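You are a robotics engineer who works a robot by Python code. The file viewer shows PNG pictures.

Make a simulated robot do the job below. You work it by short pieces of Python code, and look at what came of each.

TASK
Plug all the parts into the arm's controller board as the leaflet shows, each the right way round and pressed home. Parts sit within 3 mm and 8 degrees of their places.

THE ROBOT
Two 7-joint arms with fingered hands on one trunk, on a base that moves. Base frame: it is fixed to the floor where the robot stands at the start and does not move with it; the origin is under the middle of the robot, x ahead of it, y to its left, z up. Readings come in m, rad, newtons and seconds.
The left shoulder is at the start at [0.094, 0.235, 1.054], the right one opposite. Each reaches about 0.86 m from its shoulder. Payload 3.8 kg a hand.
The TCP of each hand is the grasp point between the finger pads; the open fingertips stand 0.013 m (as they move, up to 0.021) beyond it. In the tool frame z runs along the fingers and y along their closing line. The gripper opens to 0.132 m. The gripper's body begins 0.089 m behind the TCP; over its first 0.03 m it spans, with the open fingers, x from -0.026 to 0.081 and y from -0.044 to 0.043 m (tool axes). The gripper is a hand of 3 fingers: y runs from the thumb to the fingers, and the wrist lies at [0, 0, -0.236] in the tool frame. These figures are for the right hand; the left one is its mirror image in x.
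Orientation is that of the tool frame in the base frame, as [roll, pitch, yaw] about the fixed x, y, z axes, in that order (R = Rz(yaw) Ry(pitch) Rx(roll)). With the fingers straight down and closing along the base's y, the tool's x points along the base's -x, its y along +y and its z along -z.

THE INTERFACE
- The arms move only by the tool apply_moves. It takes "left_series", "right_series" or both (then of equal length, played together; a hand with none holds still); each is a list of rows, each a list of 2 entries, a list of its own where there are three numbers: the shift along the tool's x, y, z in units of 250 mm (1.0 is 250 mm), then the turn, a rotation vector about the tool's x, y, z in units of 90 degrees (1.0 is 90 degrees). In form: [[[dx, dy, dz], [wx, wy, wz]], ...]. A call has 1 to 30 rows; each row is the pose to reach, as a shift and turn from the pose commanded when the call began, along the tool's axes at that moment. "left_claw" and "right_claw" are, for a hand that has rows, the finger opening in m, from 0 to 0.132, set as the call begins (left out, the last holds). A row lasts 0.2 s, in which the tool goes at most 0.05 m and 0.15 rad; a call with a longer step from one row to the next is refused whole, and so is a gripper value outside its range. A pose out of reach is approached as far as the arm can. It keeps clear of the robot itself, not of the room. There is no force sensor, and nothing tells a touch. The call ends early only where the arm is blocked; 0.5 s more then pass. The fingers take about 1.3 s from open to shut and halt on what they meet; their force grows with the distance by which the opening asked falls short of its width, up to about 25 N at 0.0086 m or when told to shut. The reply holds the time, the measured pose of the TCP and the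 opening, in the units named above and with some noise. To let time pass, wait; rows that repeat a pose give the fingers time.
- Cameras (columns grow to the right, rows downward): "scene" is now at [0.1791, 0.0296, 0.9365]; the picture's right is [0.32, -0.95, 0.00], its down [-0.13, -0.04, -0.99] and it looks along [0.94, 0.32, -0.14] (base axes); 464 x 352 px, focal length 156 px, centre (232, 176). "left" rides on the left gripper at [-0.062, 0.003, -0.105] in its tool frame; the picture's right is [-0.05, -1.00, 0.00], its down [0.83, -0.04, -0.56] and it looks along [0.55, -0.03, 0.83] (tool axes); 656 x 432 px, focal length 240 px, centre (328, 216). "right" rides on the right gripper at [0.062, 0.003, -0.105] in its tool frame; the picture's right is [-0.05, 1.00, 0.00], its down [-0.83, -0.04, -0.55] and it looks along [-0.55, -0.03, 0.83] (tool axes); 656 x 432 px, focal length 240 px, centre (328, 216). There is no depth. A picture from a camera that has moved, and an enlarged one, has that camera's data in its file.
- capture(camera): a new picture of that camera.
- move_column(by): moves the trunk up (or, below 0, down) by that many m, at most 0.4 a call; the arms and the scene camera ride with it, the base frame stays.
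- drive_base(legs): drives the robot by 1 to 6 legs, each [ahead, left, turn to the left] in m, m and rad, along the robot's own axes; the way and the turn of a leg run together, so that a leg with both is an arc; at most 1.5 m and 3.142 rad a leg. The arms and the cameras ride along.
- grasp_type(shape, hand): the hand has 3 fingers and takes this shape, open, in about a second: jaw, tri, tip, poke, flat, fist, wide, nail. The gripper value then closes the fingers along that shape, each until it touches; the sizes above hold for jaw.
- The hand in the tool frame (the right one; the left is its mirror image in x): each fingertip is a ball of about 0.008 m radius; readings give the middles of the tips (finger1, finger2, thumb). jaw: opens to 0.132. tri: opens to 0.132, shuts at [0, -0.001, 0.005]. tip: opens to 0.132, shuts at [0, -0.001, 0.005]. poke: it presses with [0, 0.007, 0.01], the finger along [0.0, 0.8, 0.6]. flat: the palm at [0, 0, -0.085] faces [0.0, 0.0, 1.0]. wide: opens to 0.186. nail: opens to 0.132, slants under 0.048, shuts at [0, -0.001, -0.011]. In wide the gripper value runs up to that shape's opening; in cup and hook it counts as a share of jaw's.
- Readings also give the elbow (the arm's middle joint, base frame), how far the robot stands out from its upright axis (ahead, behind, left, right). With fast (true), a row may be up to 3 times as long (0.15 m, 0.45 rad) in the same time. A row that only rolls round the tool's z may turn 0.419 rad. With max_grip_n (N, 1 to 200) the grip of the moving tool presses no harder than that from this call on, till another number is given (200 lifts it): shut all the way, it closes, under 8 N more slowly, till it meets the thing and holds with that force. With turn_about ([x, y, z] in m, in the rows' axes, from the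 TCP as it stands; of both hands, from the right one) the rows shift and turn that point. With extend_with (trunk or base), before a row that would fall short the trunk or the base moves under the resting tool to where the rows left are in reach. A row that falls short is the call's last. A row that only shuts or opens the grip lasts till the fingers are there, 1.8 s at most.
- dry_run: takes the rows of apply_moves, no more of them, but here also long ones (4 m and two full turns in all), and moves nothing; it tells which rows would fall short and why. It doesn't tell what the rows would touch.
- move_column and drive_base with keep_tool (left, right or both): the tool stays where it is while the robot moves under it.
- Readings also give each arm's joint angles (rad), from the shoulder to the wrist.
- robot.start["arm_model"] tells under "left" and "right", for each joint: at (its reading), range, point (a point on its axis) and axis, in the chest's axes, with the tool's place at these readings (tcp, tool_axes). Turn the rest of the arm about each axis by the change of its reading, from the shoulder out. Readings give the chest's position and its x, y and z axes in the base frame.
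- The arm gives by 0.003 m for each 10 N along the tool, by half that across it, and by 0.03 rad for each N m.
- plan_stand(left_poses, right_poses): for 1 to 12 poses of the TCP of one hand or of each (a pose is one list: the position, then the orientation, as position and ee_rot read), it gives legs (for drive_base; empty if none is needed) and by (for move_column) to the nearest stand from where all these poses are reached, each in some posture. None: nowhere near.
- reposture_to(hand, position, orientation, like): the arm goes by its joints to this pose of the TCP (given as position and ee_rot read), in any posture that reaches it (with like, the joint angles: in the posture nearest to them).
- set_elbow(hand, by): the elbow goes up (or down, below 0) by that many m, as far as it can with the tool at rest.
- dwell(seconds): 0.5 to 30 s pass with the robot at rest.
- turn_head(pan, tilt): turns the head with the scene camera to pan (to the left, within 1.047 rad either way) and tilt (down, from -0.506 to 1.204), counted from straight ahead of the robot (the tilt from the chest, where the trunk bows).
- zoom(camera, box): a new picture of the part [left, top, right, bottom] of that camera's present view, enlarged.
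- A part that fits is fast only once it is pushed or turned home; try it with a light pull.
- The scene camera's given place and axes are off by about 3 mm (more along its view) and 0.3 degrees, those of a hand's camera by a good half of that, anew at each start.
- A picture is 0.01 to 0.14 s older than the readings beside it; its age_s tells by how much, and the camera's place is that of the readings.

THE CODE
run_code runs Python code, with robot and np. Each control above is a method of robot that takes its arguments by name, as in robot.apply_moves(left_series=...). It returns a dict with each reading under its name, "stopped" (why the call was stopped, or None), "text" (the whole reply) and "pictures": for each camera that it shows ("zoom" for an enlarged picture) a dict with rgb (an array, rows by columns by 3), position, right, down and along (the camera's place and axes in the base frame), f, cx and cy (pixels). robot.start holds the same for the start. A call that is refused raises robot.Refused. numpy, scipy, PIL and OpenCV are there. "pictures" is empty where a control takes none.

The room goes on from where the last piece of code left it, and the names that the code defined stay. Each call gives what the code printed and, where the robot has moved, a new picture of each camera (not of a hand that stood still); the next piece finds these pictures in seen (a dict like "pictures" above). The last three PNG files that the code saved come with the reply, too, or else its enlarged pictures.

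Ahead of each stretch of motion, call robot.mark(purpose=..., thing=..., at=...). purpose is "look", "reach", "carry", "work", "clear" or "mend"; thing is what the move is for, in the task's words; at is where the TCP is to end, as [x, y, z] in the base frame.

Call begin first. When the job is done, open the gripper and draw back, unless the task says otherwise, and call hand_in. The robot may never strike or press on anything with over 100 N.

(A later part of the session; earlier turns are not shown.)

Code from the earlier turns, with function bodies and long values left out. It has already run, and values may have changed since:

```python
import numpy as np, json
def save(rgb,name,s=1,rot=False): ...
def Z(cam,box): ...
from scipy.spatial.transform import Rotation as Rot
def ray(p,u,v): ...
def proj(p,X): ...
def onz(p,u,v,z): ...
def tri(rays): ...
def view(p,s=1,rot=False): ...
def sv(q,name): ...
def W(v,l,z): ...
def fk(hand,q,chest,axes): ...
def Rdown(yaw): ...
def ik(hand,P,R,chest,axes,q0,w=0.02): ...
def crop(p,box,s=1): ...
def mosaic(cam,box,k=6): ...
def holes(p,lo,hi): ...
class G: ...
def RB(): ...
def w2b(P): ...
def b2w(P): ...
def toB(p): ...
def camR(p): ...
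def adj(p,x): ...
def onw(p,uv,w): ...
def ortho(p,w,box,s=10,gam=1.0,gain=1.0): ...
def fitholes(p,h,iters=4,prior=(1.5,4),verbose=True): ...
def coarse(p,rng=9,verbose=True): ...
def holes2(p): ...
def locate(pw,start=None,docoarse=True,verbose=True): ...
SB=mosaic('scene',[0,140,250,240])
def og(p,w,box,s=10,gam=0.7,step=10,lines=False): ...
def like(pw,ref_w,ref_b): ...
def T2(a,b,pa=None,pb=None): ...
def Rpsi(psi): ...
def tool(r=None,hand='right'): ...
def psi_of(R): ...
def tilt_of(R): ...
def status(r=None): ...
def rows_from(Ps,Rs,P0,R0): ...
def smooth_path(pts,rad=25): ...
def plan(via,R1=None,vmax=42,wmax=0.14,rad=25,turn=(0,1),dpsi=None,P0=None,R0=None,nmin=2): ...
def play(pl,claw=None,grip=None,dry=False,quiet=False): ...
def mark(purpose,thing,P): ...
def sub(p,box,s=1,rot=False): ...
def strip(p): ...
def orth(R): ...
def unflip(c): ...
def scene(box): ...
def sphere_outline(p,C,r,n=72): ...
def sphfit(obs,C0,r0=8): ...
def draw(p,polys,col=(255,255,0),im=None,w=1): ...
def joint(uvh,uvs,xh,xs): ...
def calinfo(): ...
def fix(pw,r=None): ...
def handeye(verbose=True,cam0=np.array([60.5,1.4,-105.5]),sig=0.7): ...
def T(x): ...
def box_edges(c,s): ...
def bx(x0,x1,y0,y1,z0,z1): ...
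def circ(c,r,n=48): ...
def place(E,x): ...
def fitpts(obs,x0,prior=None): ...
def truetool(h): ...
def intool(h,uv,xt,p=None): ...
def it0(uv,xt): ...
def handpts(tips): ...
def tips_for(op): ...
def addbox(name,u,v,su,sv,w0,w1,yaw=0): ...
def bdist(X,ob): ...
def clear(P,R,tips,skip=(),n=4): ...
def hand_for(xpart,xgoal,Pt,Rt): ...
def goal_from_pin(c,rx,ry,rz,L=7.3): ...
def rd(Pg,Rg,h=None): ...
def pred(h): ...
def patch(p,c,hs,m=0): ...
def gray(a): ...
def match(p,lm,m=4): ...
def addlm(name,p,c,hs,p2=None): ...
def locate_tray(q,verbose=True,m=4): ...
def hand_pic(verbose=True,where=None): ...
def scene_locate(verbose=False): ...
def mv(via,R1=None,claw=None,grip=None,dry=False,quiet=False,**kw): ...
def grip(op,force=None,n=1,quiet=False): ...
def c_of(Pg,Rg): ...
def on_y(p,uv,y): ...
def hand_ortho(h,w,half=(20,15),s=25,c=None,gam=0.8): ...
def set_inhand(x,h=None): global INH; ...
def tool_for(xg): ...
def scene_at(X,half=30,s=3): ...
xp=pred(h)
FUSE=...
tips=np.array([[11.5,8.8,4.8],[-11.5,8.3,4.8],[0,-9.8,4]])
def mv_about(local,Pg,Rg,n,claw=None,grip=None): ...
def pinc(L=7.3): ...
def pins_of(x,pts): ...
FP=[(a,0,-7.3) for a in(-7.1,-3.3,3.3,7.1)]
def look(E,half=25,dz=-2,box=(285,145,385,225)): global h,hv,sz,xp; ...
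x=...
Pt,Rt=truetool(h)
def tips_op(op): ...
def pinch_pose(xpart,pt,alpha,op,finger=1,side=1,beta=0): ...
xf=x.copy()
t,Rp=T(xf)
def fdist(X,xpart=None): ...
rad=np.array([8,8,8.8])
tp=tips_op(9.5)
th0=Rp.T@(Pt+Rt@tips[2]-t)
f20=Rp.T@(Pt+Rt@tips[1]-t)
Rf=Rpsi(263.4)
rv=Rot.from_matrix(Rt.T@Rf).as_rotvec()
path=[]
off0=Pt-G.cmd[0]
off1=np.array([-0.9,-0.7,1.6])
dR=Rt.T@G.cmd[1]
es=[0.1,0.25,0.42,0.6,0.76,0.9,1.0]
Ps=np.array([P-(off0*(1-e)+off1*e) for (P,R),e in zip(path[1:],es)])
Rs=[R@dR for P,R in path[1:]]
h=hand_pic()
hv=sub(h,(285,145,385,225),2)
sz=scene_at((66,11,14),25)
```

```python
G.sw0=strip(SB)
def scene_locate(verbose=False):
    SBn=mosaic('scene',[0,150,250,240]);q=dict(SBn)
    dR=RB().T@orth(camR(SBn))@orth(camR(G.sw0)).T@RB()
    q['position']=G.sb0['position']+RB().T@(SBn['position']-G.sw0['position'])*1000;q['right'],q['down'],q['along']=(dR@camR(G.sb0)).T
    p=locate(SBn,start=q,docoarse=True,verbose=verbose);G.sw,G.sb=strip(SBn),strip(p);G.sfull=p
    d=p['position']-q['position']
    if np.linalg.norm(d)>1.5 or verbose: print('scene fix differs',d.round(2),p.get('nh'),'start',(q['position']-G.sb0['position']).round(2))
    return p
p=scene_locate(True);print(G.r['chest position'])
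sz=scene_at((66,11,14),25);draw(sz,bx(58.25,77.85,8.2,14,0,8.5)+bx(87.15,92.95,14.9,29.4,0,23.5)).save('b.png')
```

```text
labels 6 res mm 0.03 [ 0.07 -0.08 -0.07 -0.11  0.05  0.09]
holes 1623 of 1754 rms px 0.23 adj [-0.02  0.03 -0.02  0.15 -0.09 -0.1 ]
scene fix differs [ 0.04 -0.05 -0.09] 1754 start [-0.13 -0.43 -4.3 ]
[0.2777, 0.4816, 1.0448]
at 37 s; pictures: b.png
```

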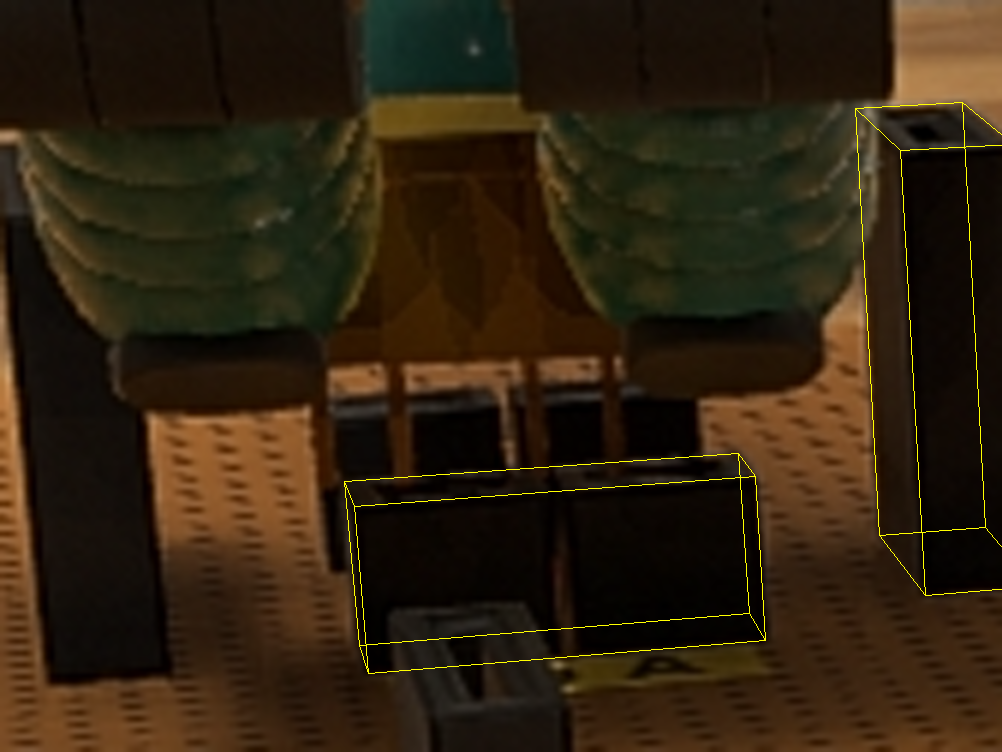

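```python
x,res=fitpts([(hv,[(9.55,2.9,12),(9.55,-2.9,12),(-9.55,-2.9,12),(-9.55,2.9,12),(9.05,2.5,0),(9.05,-2.5,0),(7.5,0,-7.3)],[(528,478),(670,464),(664,838),(535,850),(494,353),(603,344),(519,323)]),
 (sz,[(-7.1,0,-7.3),(-3.3,0,0),(3.3,0,0),(7.1,0,0)],[(326,488),(397,356),(532,352),(609,350)])],xf);print(x,res.round(2));print(pins_of(x,FP))
Pt,Rt=truetool(h);t,Rp=T(x);tp=tips_op(10);print('tips in fuse frame',[(Rp.T@(Pt+Rt@k-t)).round(1) for k in tp],'tcp',(Rp.T@(Pt-t)).round(2))
draw(hv,place(FUSE,x)).save('a.png');draw(sz,place(FUSE,x)).save('b.png')
```

```text
[64.195  11.3386 15.2623  9.862  -0.7891 -8.9556] [ 0.15 -0.37 -0.02 -0.31 -0.09  0.04  0.02  0.12 -0.06  0.24 -0.02  0.23  0.03 -0.15  0.26  0.38 -0.2  -0.03 -0.14 -0.17 -0.1  -0.26]
[[57.47 13.66  7.97]
 [61.23 13.07  8.03]
 [67.75 12.04  8.12]
 [71.5  11.45  8.17]]
tips in fuse frame [array([13. , -9.2, 11.1]), array([-10. , -10. ,  11.5]), array([ 0.6, 15.2,  7.9])] tcp [ 1.15  2.85 14.02]
at 37 s; pictures: a.png, b.png
```

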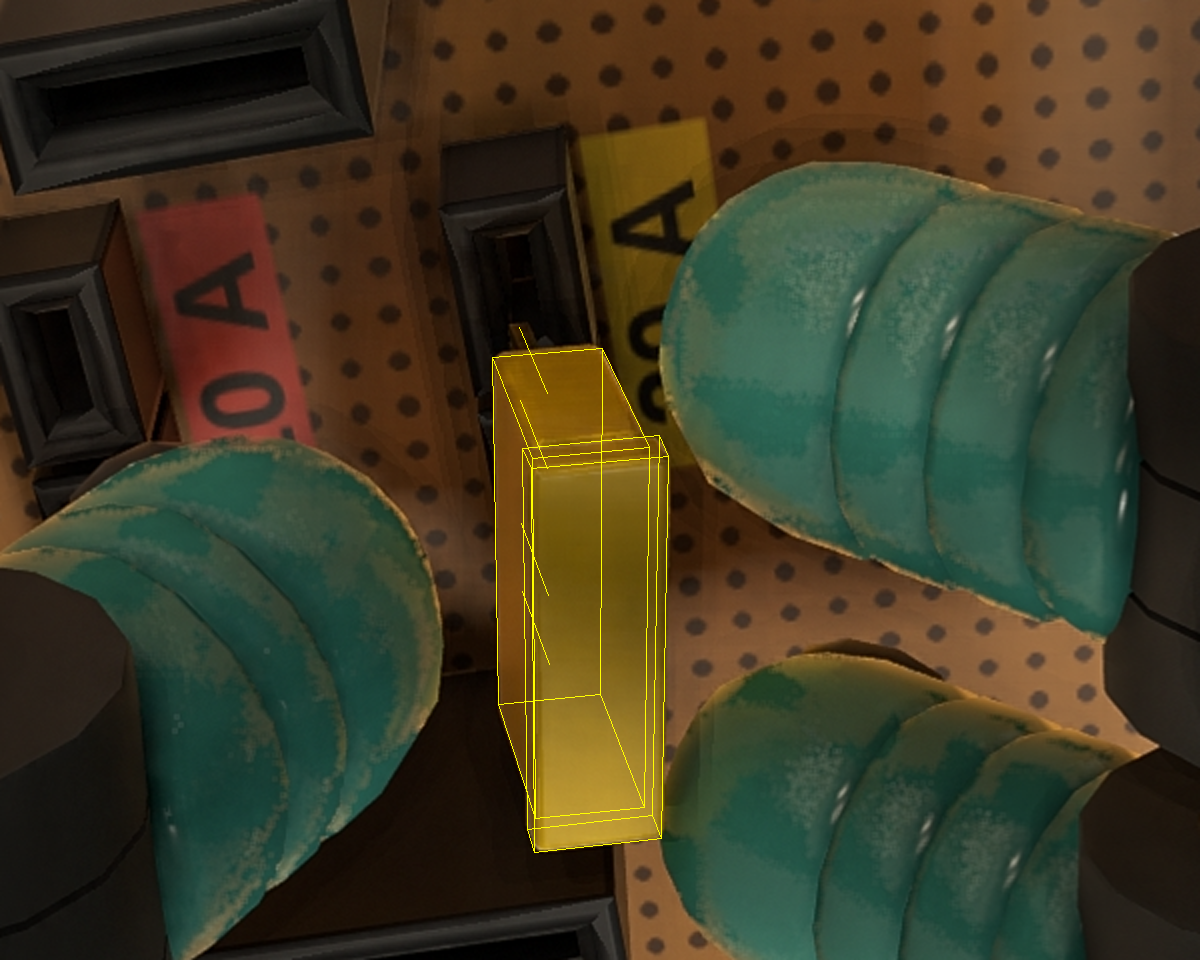

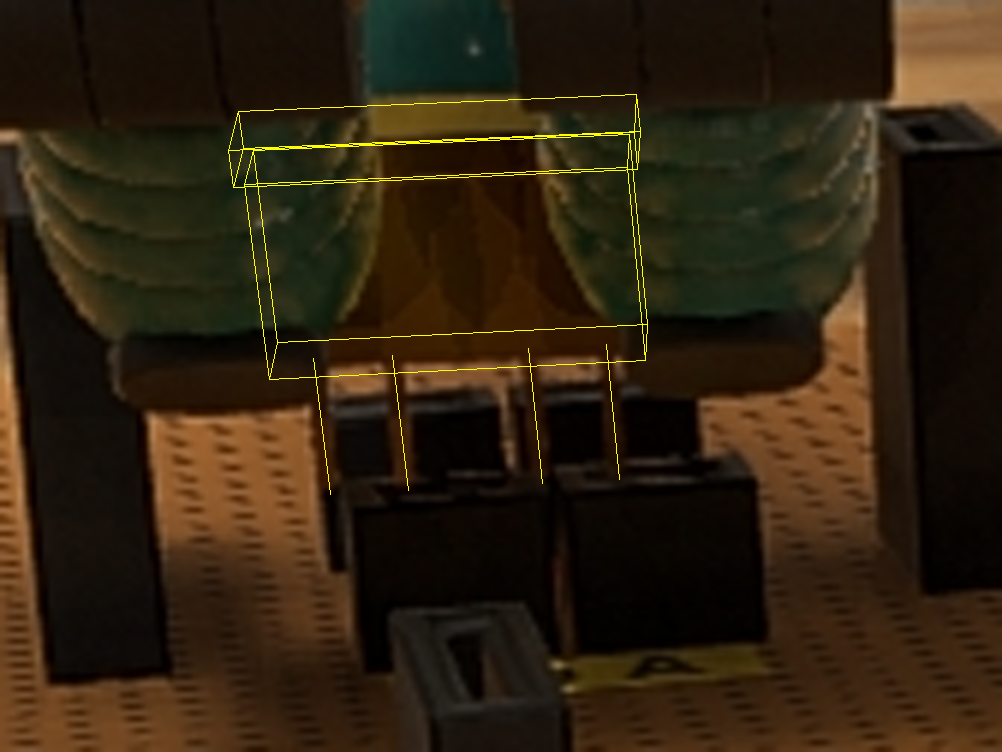

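```python
Pc,Rc=G.cmd;mark('mend','yellow fuse',Pt+[-0.9,0.6,0])
mv([Pc+[-0.9,0.6,0]],Rot.from_euler('z',-1.5,degrees=True).as_matrix()@Rc,vmax=1,nmin=2)
h=hand_pic();hand_ortho(h,27.4).save('a.png');scene_locate();sz=scene_at((66,11,14),25);sv(sz,'b.png')
```

```text
t 37.7 P [63.04 13.09 29.32] psi 261.87 tilt [ 0.02 -0.27] open 10.4 stopped None q [ 2.06  0.9  -1.24  1.88  1.71 -1.63 -1.55]
board fix nh 2686 dpos [ 0.23 -1.15  0.62] drot [ 2.6 -1.7  1.6]
true tool [63.44 12.12 29.86] psi 261.96 tilt [ 0.12 -0.12] true-cmd [-0.45 -0.48  1.75]
at 38 s; pictures: scene, a.png, b.png
```

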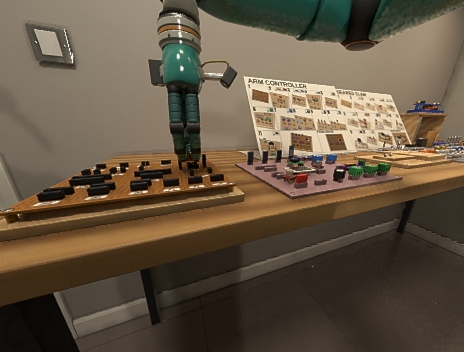

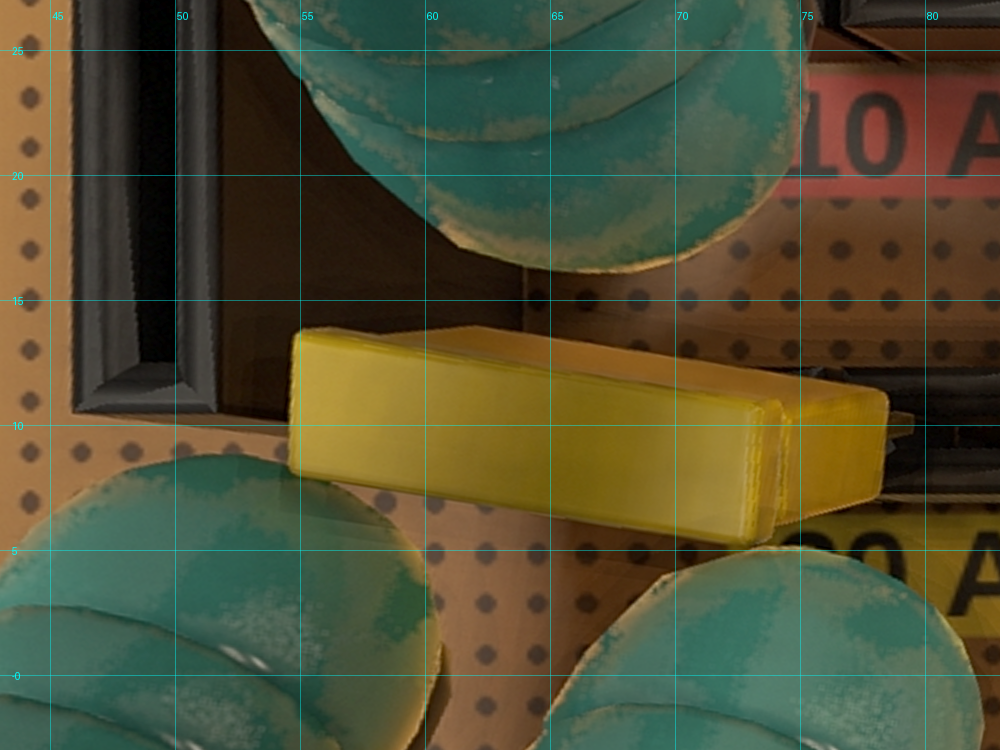

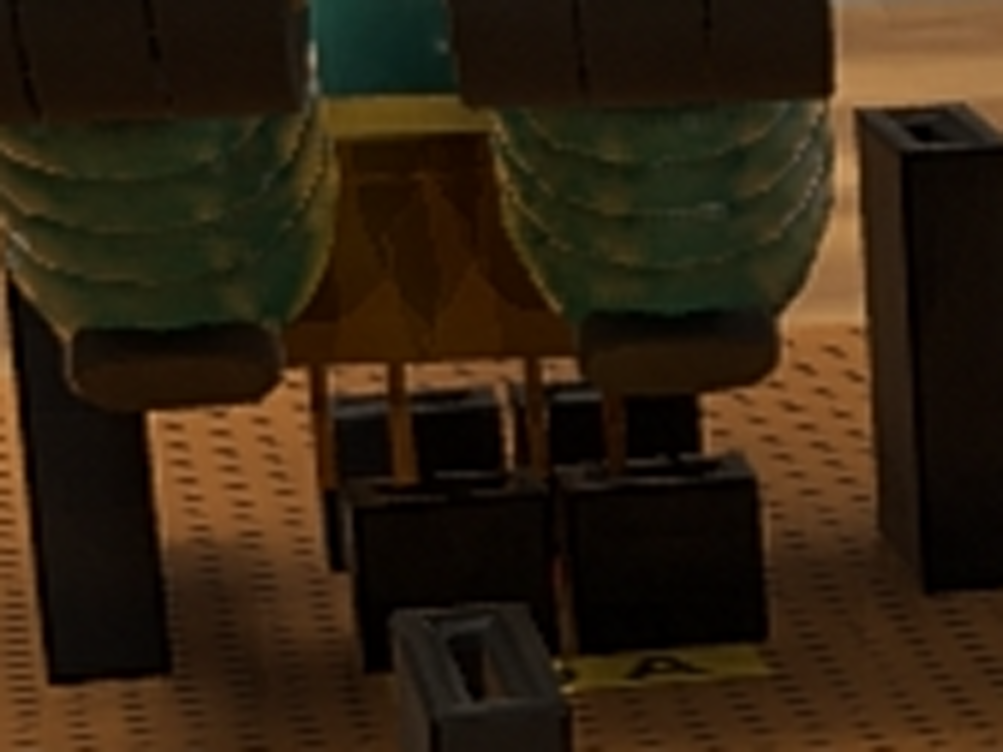

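```python
Pc,Rc=G.cmd
mv([Pc+[0.35,0,0]],vmax=1,nmin=1,claw=5.6)
h=hand_pic();hand_ortho(h,27.6).save('a.png');scene_locate();sz=scene_at((66,11,14),25);sv(sz,'b.png');print(G.r['right_fingertips'])
```

```text
t 38.6 P [63.97 13.05 28.92] psi 261.87 tilt [ 0.02 -0.27] open 8.0 stopped None q [ 2.06  0.9  -1.24  1.88  1.71 -1.63 -1.55]
board fix nh 2657 dpos [ 0.19 -1.48  1.05] drot [ 2.7 -1.6  0.4]
true tool [64.32 11.83 29.9 ] psi 261.89 tilt [ 0.11 -0.12] true-cmd [ 0.08 -0.76  1.79]
[[0.0117, 0.0104, 0.0039], [-0.0117, 0.0095, 0.0038], [0.0, -0.0095, 0.0028]]
at 39 s; pictures: scene, a.png, b.png
```

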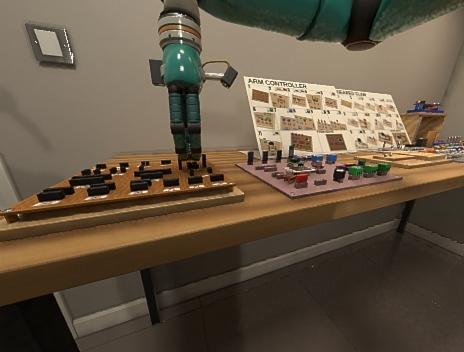

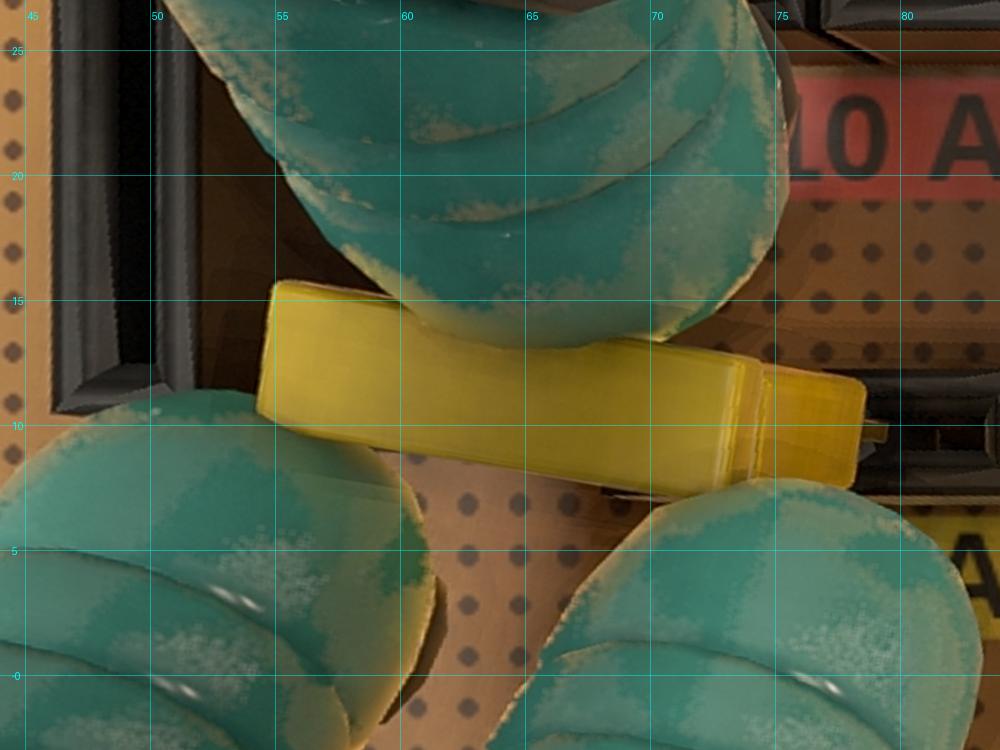

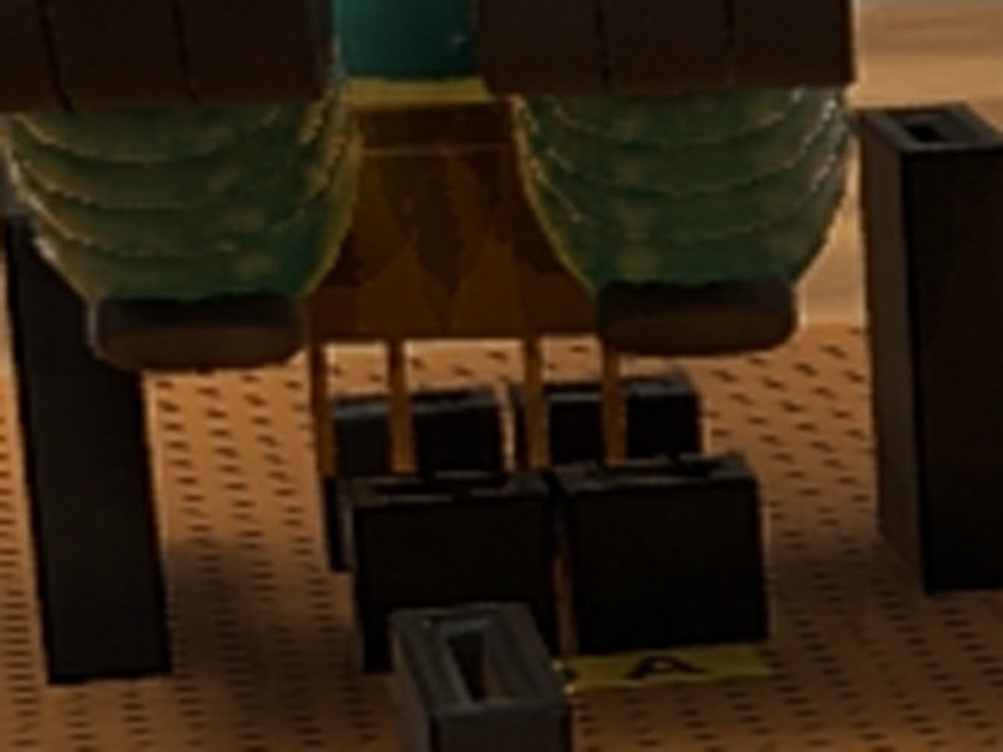

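```python
def O(p,w,pts): return proj(p,np.array([[a,b,w] for a,b in pts]))
x,res=fitpts([(h,[(9.55,2.9,12),(9.55,-2.9,12),(-9.55,-2.9,12),(-9.55,2.9,12),(9.05,2.5,0),(9.05,-2.5,0),(7.5,0,-7.3)],O(h,27.6,[(73.7,12.85),(72.75,7.0),(54.15,10.15),(55.0,15.9),(78.75,11.85),(78.05,7.45),(79.4,9.7)])),
 (sz,[(-7.1,0,-7.3),(-3.3,0,-7.3),(3.3,0,-7.3),(7.1,0,-7.3),(-3.3,0,0),(3.3,0,0)],[(326,477),(404,472),(538,466),(615,461),(396,335),(532,331)])],x);print(x,res.round(2));print(pins_of(x,FP))
set_inhand(x)
Pg,Rg=tool_for([68.05,11.13,17.0,0,0,0]);Pc,Rc=c_of(Pg,Rg);print(Pg,psi_of(Rg),tilt_of(Rg))
mark('carry','yellow fuse',Pg);P,R=G.cmd
mv([P+[0.3,0,1.3],Pc-[0.4,0,0]],Rc,vmax=2.5,rad=0.6,turn=(0.2,1))
look(FUSE);print(pins_of(xp,FP))
```

```text
[64.3518 12.0072 16.2573  2.8644  0.1306 -9.4326] [ 0.04 -0.12 -0.06 -0.22  0.01  0.09 -0.    0.16 -0.    0.3   0.06  0.23 -0.06 -0.15  0.1  -0.03  0.1   0.08  0.14  0.14  0.15  0.25 -0.12 -0.15 -0.12 -0.17]
[[57.39 13.53  8.98]
 [61.14 12.91  8.97]
 [67.65 11.83  8.96]
 [71.4  11.21  8.95]]
in hand [-0.02 -0.21 13.64]
[68.0135 11.6281 30.6311] 271.3229458834405 [ 0.259  -2.9584]
t 39.5 P [67.31 11.9  30.62] psi 271.60 tilt [ 0.25 -2.95] open 6.7 stopped None q [ 2.05  0.9  -1.22  1.84  1.74 -1.66 -1.75]
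board fix nh 2766 dpos [ 0.46 -0.94  0.3 ] drot [ 2.  -0.  -0.1]
true tool [67.77 11.18 30.91] psi 271.59 tilt [ 0.26 -2.83] true-cmd [ 0.24 -1.22  2.07]
pred [67.81 10.71 17.28  0.12  0.02  0.27] tips [[11.9, 8.6, 5.7], [-11.7, 9.5, 3.8], [0.0, -9.5, 2.8]]
[[60.71 10.69  9.98]
 [64.51 10.71  9.98]
 [71.11 10.74  9.97]
 [74.91 10.76  9.97]]
at 39 s; pictures: scene, right, a.png, b.png
```

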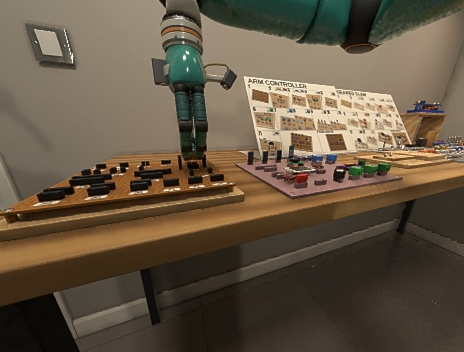

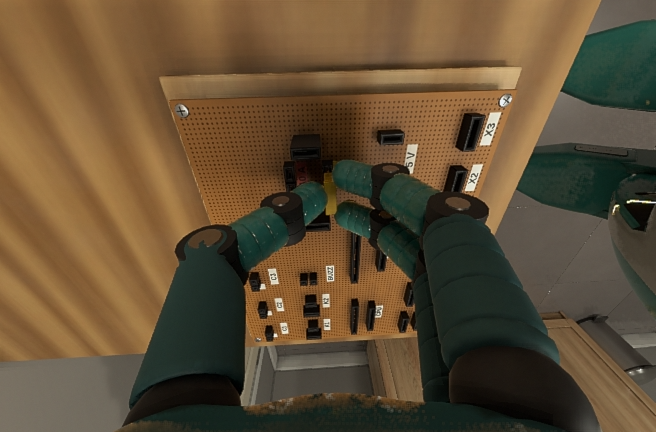

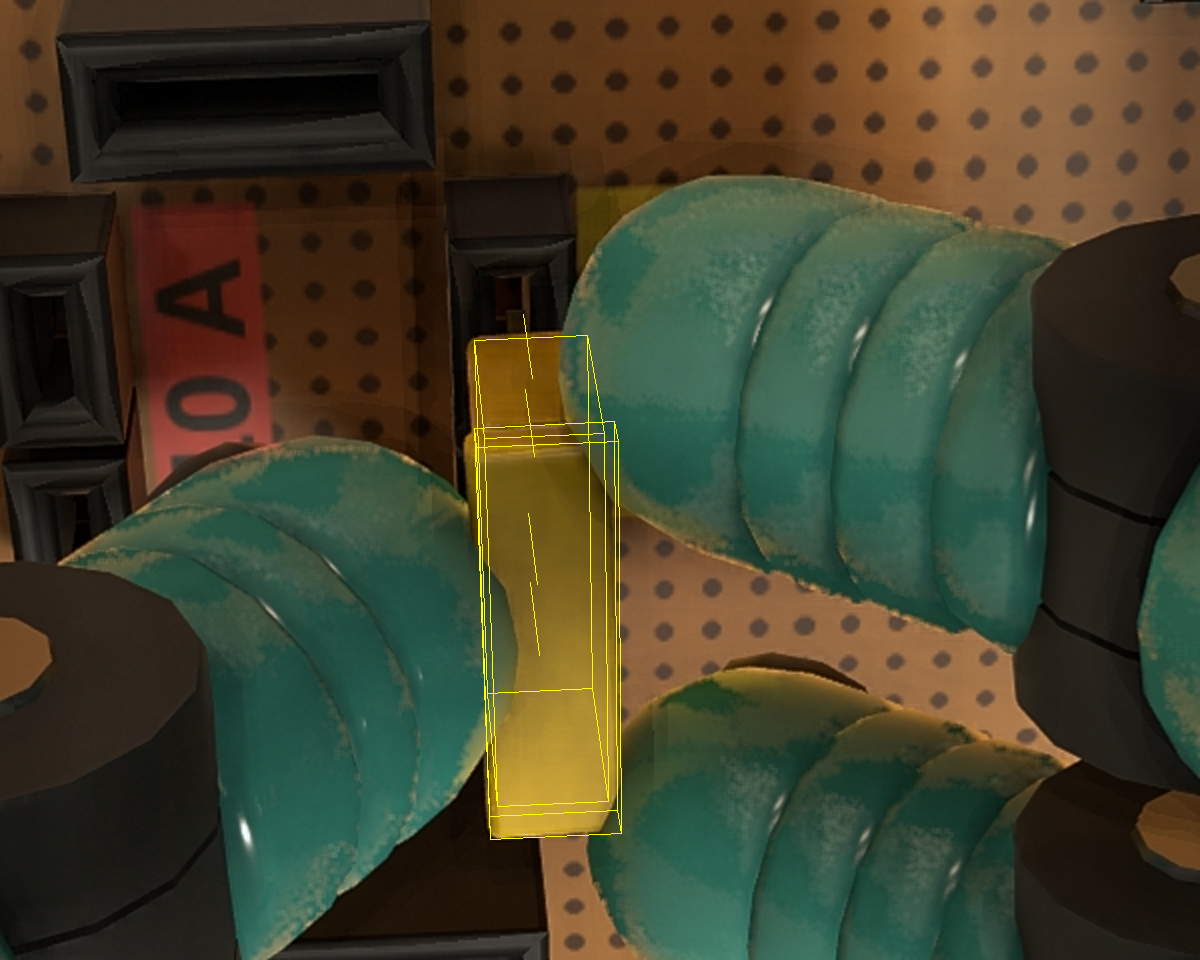

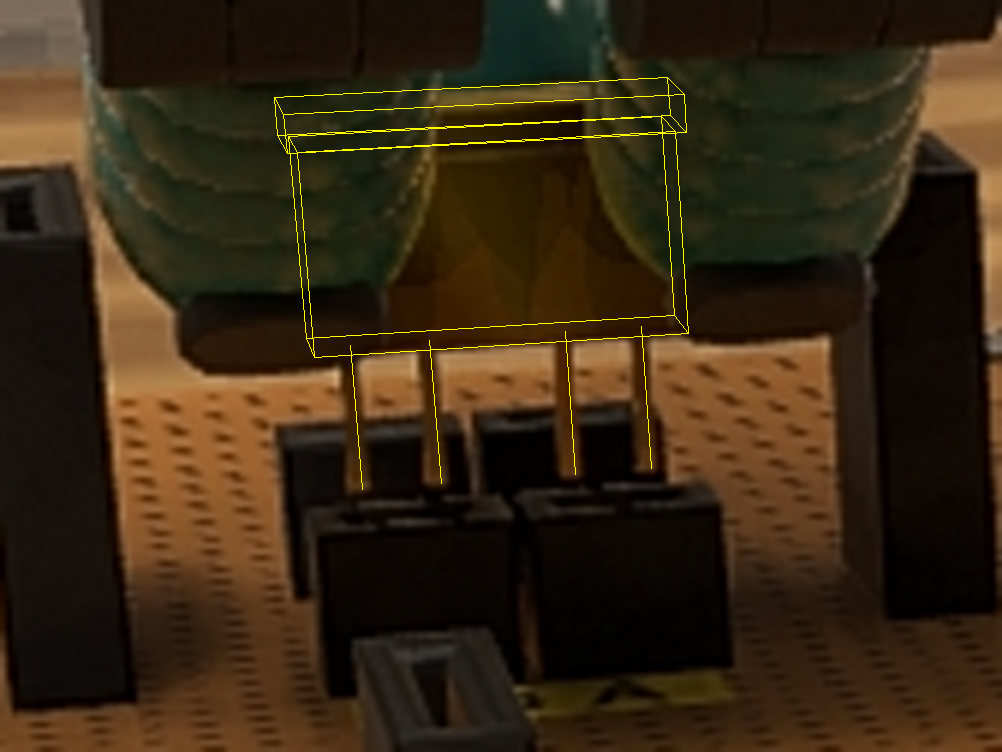

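```python
P,R=G.cmd;mark('work','yellow fuse',truetool(h)[0]-[0,0,8.8])
mv([P+[0.3,0.15,-1],P+[0.3,0.15,-7]],vmax=2.2,rad=0.4)
look(FUSE)
```

```text
t 41.2 P [68.65 13.56 24.82] psi 271.26 tilt [ 0.07 -3.07] open 4.8 stopped None q [ 2.03  0.9  -1.22  1.84  1.73 -1.64 -1.75]
board fix nh 2723 dpos [-0.43 -1.5  -1.07] drot [ 2.6 -0.2  1.6]
true tool [68.25 12.23 23.72] psi 271.35 tilt [ 0.08 -2.92] true-cmd [ 0.41 -0.32  1.87]
pred [68.24 11.74 10.08  0.04  0.18  0.02] tips [[11.9, 8.6, 5.7], [-12.4, 9.4, 5.2], [-0.4, -9.5, 3.4]]
at 41 s; pictures: scene, right, a.png, b.png
```

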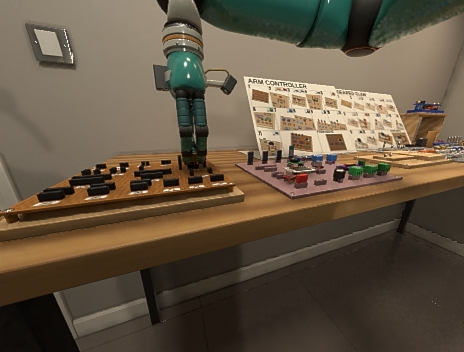

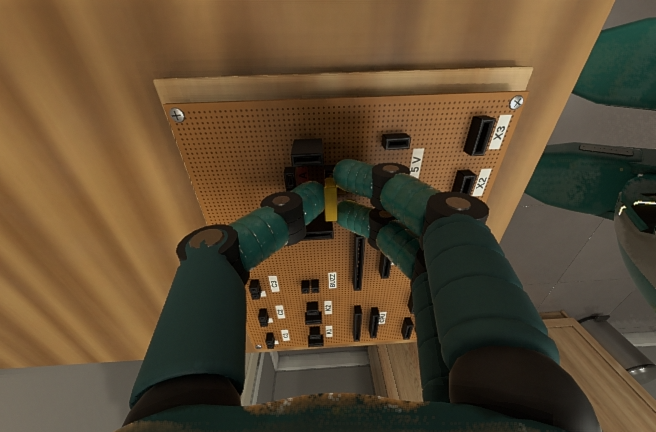

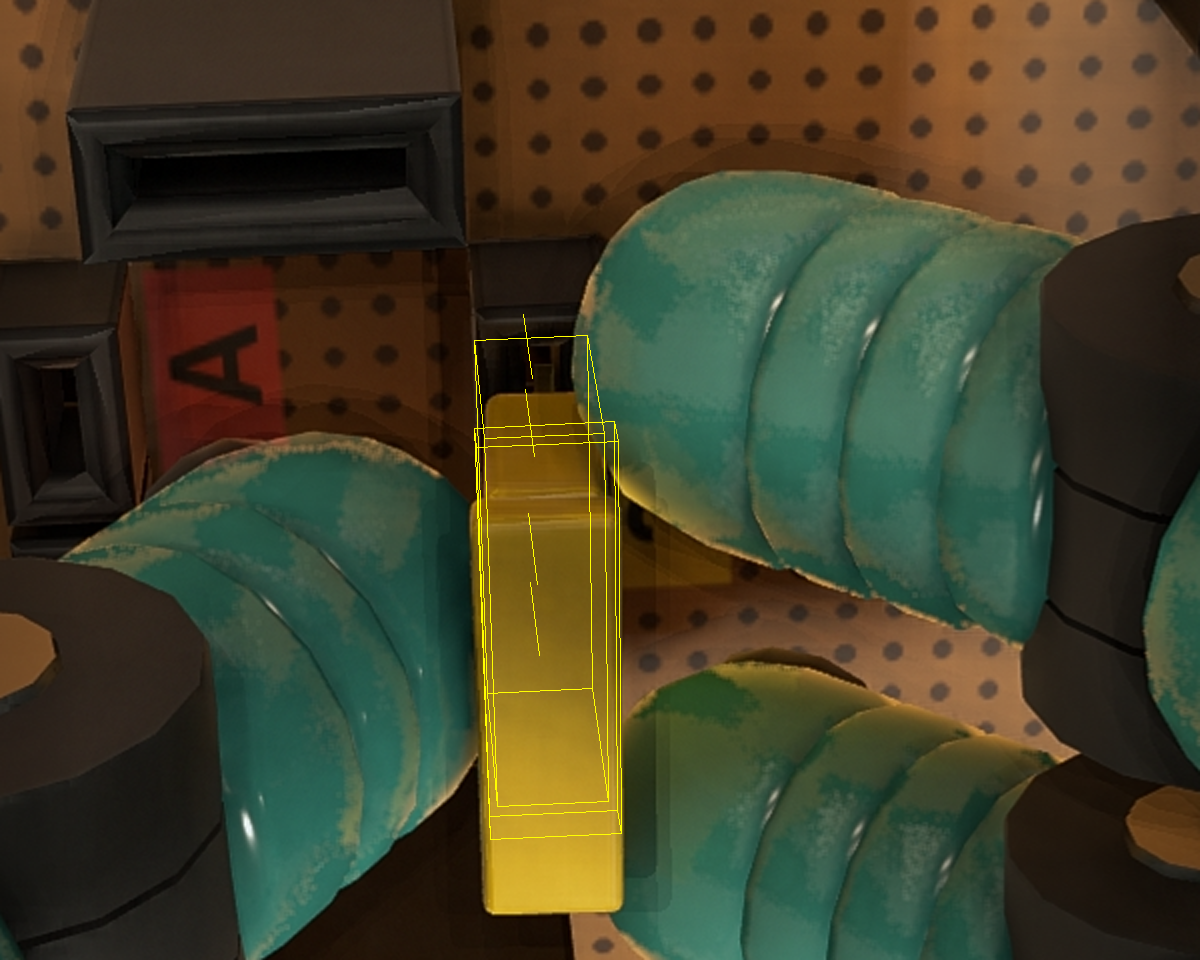

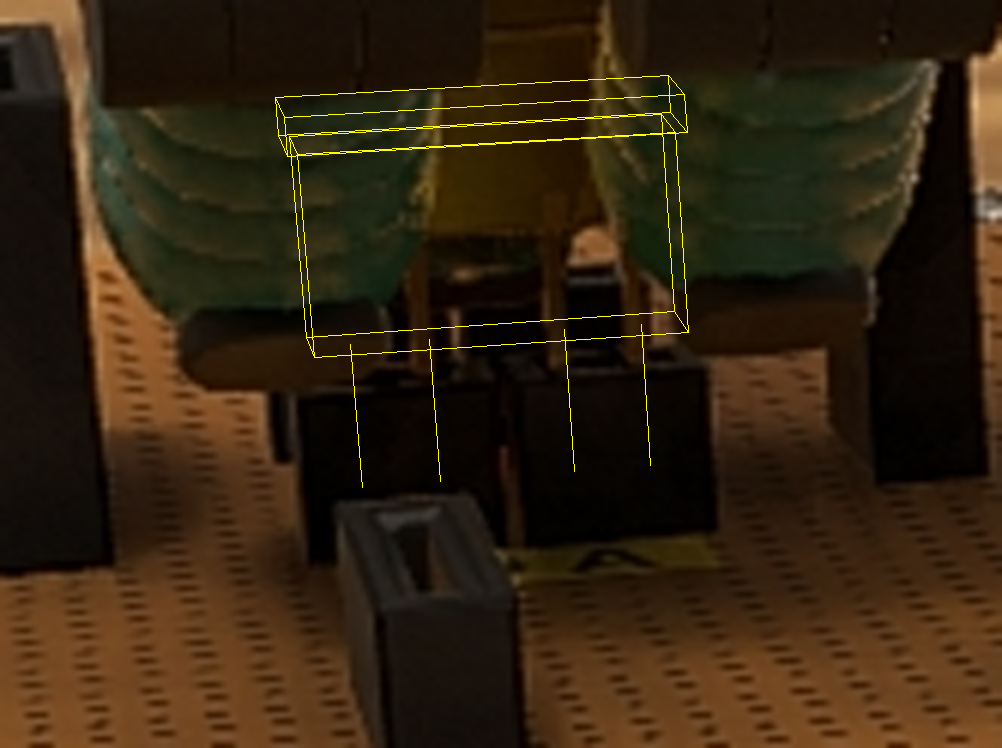

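```python
def gam(p,g=0.5):
    q=dict(p);q['rgb']=np.clip(255*(p['rgb']/255.)**g,0,255).astype(np.uint8);return q
def avg_zoom(cam,box,n=6):
    ms=[mosaic(cam,box) for _ in range(n)];m=dict(ms[0]);m['rgb']=np.mean([a['rgb'] for a in ms],0).round().astype(np.uint8);return m
x,res=fitpts([(hv,[(9.55,2.9,12),(9.55,-2.9,12),(-9.55,-2.9,12),(-9.55,2.9,12),(9.05,2.5,0)],[(470,522),(622,518),(624,912),(484,915),(484,394)]),
 (sz,[(-3.3,-2.5,0),(3.3,-2.5,0)],[(413,238),(552,229)])],xp);print(x,res.round(2));print(pins_of(x,FP))
og(h,8.5,(66,5,82,17),70,0.45,lines=True,step=2).save('a.png')
sv(gam(scene_at((68,11,10),13),0.5),'b.png')
og(h,8.5,(56,27,80,39),45,0.45,lines=True,step=2).save('c.png')
```

```text
[67.8019 11.6421 15.5667 -2.5834 -0.0932 -0.3283] [ 0.11 -0.1  -0.07 -0.06 -0.16  0.12  0.06  0.11  0.01  0.32  0.21  0.08  0.13  0.07]
[[60.71 11.35  8.26]
 [64.51 11.33  8.27]
 [71.11 11.29  8.28]
 [74.91 11.27  8.29]]
at 41 s; pictures: a.png, b.png, c.png
```

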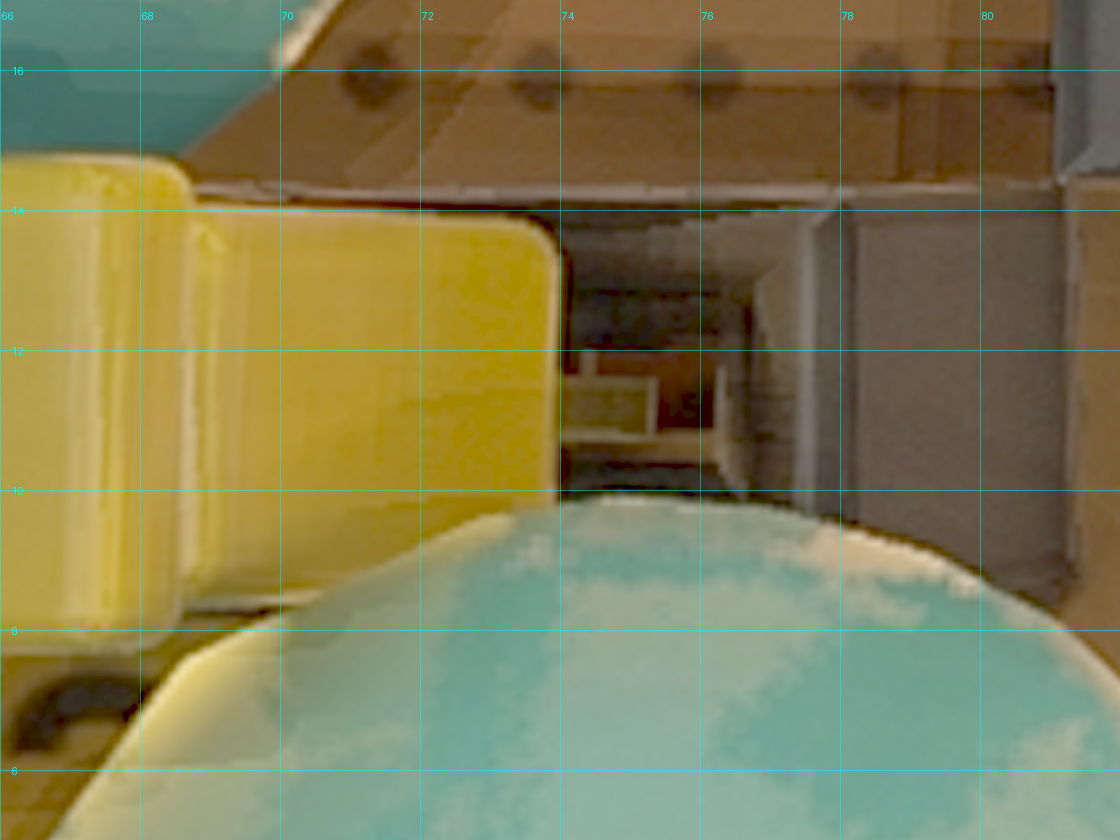

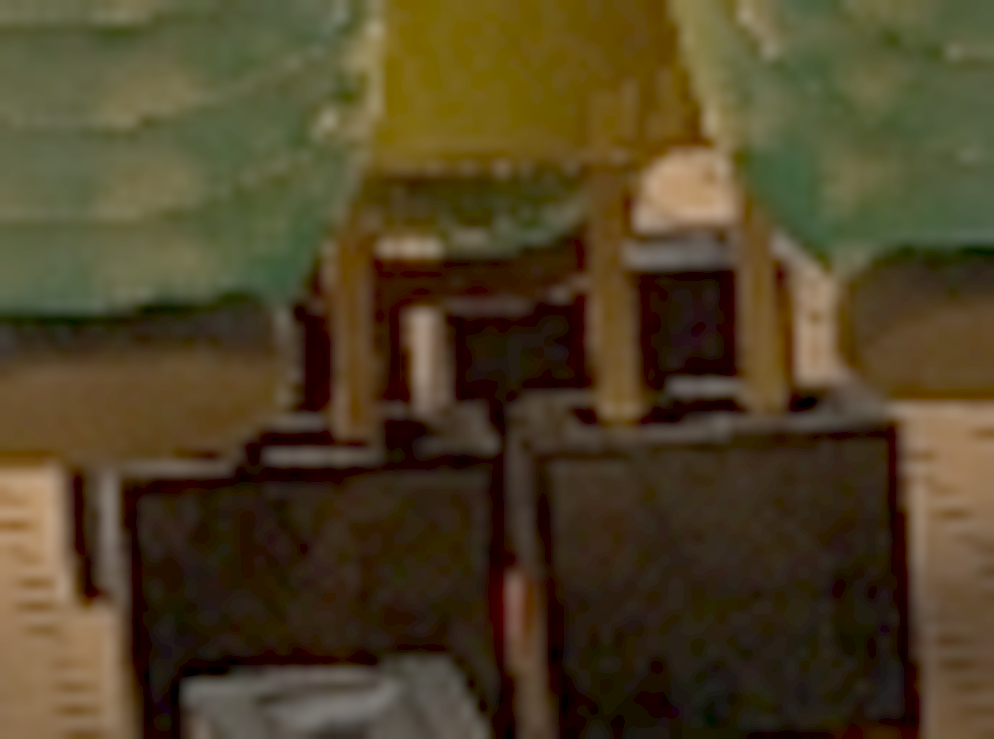

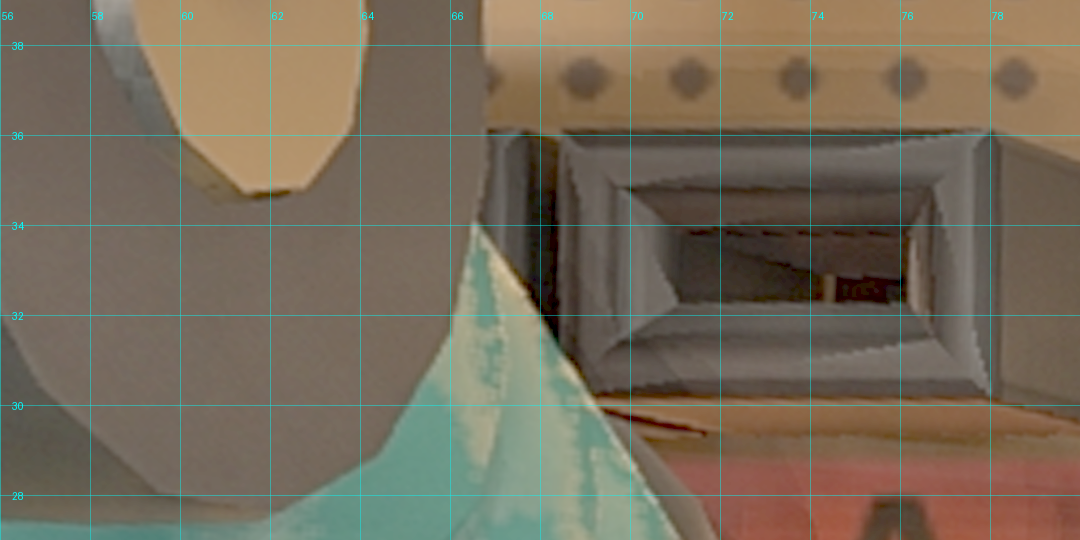

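```python
set_inhand(x);P,R=G.cmd;mark('work','yellow fuse',truetool(h)[0]-[0,0,4])
Ps=np.array([P+[0,-0.3,-d] for d in (0,0,0.3,1.2,2.4,3.4,4)]);play((Ps,[R]*7,P,R),claw=2.4);G.cmd=(Ps[-1],R)
look(FUSE);sv(gam(sz,0.7),'c.png')
```

```text
in hand [-0.46  0.16  8.17]
t 43.1 P [67.55 12.25 23.02] psi 271.26 tilt [ 0.18 -2.89] open 3.7 stopped None q [ 2.03  0.9  -1.23  1.85  1.73 -1.64 -1.74]
board fix nh 2680 dpos [ 0.54 -0.6  -1.32] drot [1.5 1.2 1.9]
true tool [67.98 11.69 21.77] psi 271.37 tilt [ 0.11 -2.81] true-cmd [ 0.14 -0.55  3.92]
pred [67.54 11.12 13.62 -2.47 -0.12 -0.31] tips [[12.0, 8.7, 4.5], [-11.8, 6.9, 3.6], [0.3, -8.6, 2.8]]
at 43 s; pictures: scene, a.png, b.png, c.png
```

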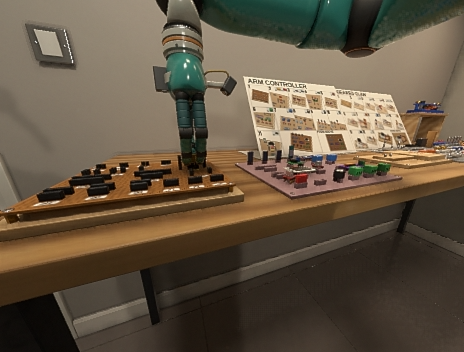

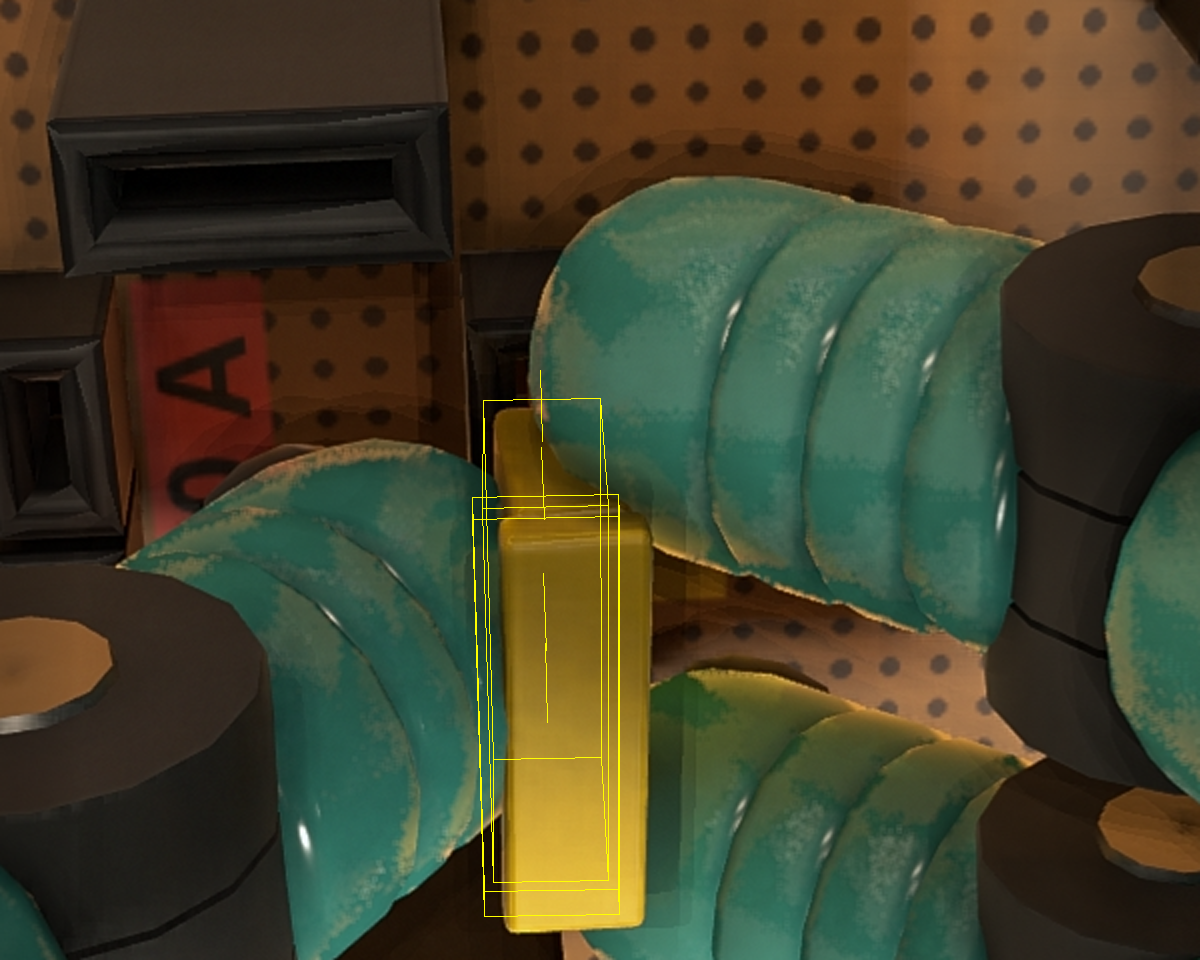

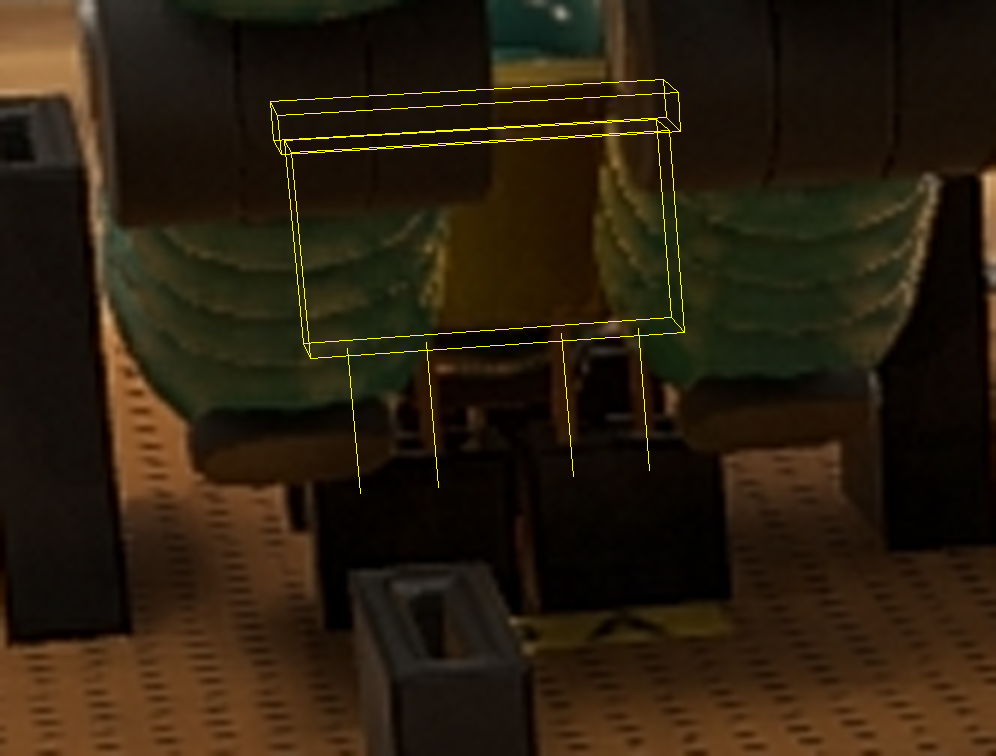

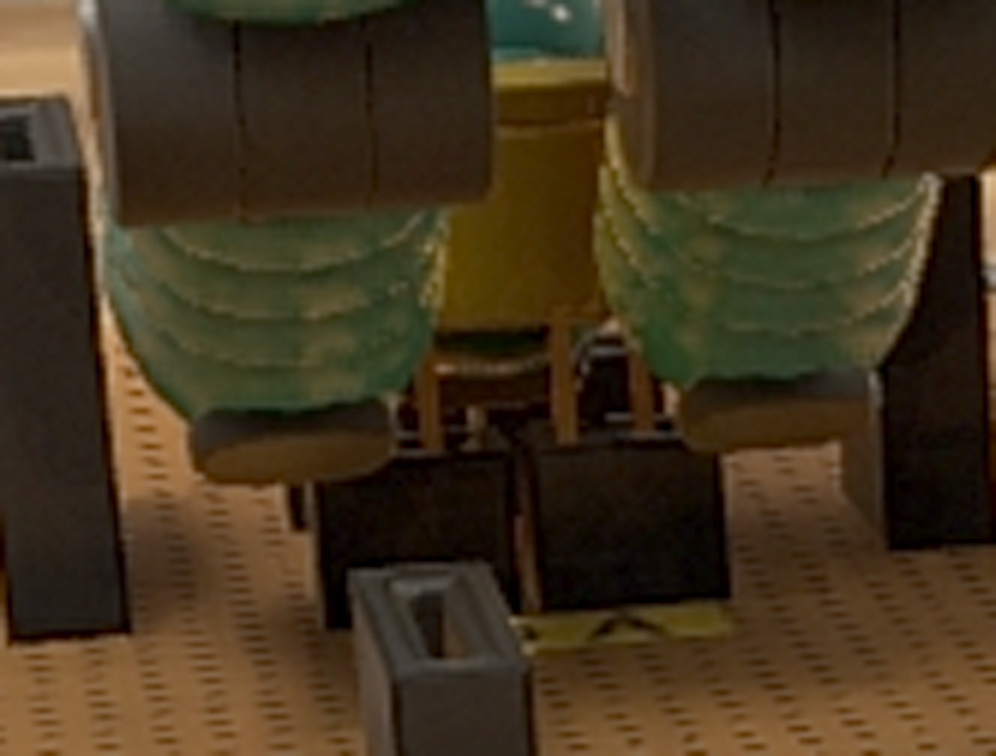

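```python
P,R=G.cmd;mark('work','yellow fuse',truetool(h)[0]-[0,0,3])
mv([P+[0.2,0.5,-3]],vmax=1.2)
look(FUSE);sv(gam(sz,0.7),'b.png')
```

```text
t 44.0 P [66.83 12.33 20.32] psi 271.37 tilt [ 0.18 -2.89] open 3.9 stopped None q [ 2.02  0.9  -1.23  1.85  1.72 -1.64 -1.75]
board fix nh 2669 dpos [ 1.76 -0.72  0.32] drot [1.9 2.4 0.8]
true tool [68.33 11.76 20.77] psi 271.42 tilt [ 0.05 -2.78] true-cmd [ 0.3  -0.98  5.93]
pred [67.89 11.19 12.63 -2.45 -0.05 -0.26] tips [[12.2, 7.3, 4.2], [-12.1, 8.9, 3.9], [0.1, -7.4, 1.9]]
at 44 s; pictures: scene, a.png, b.png
```

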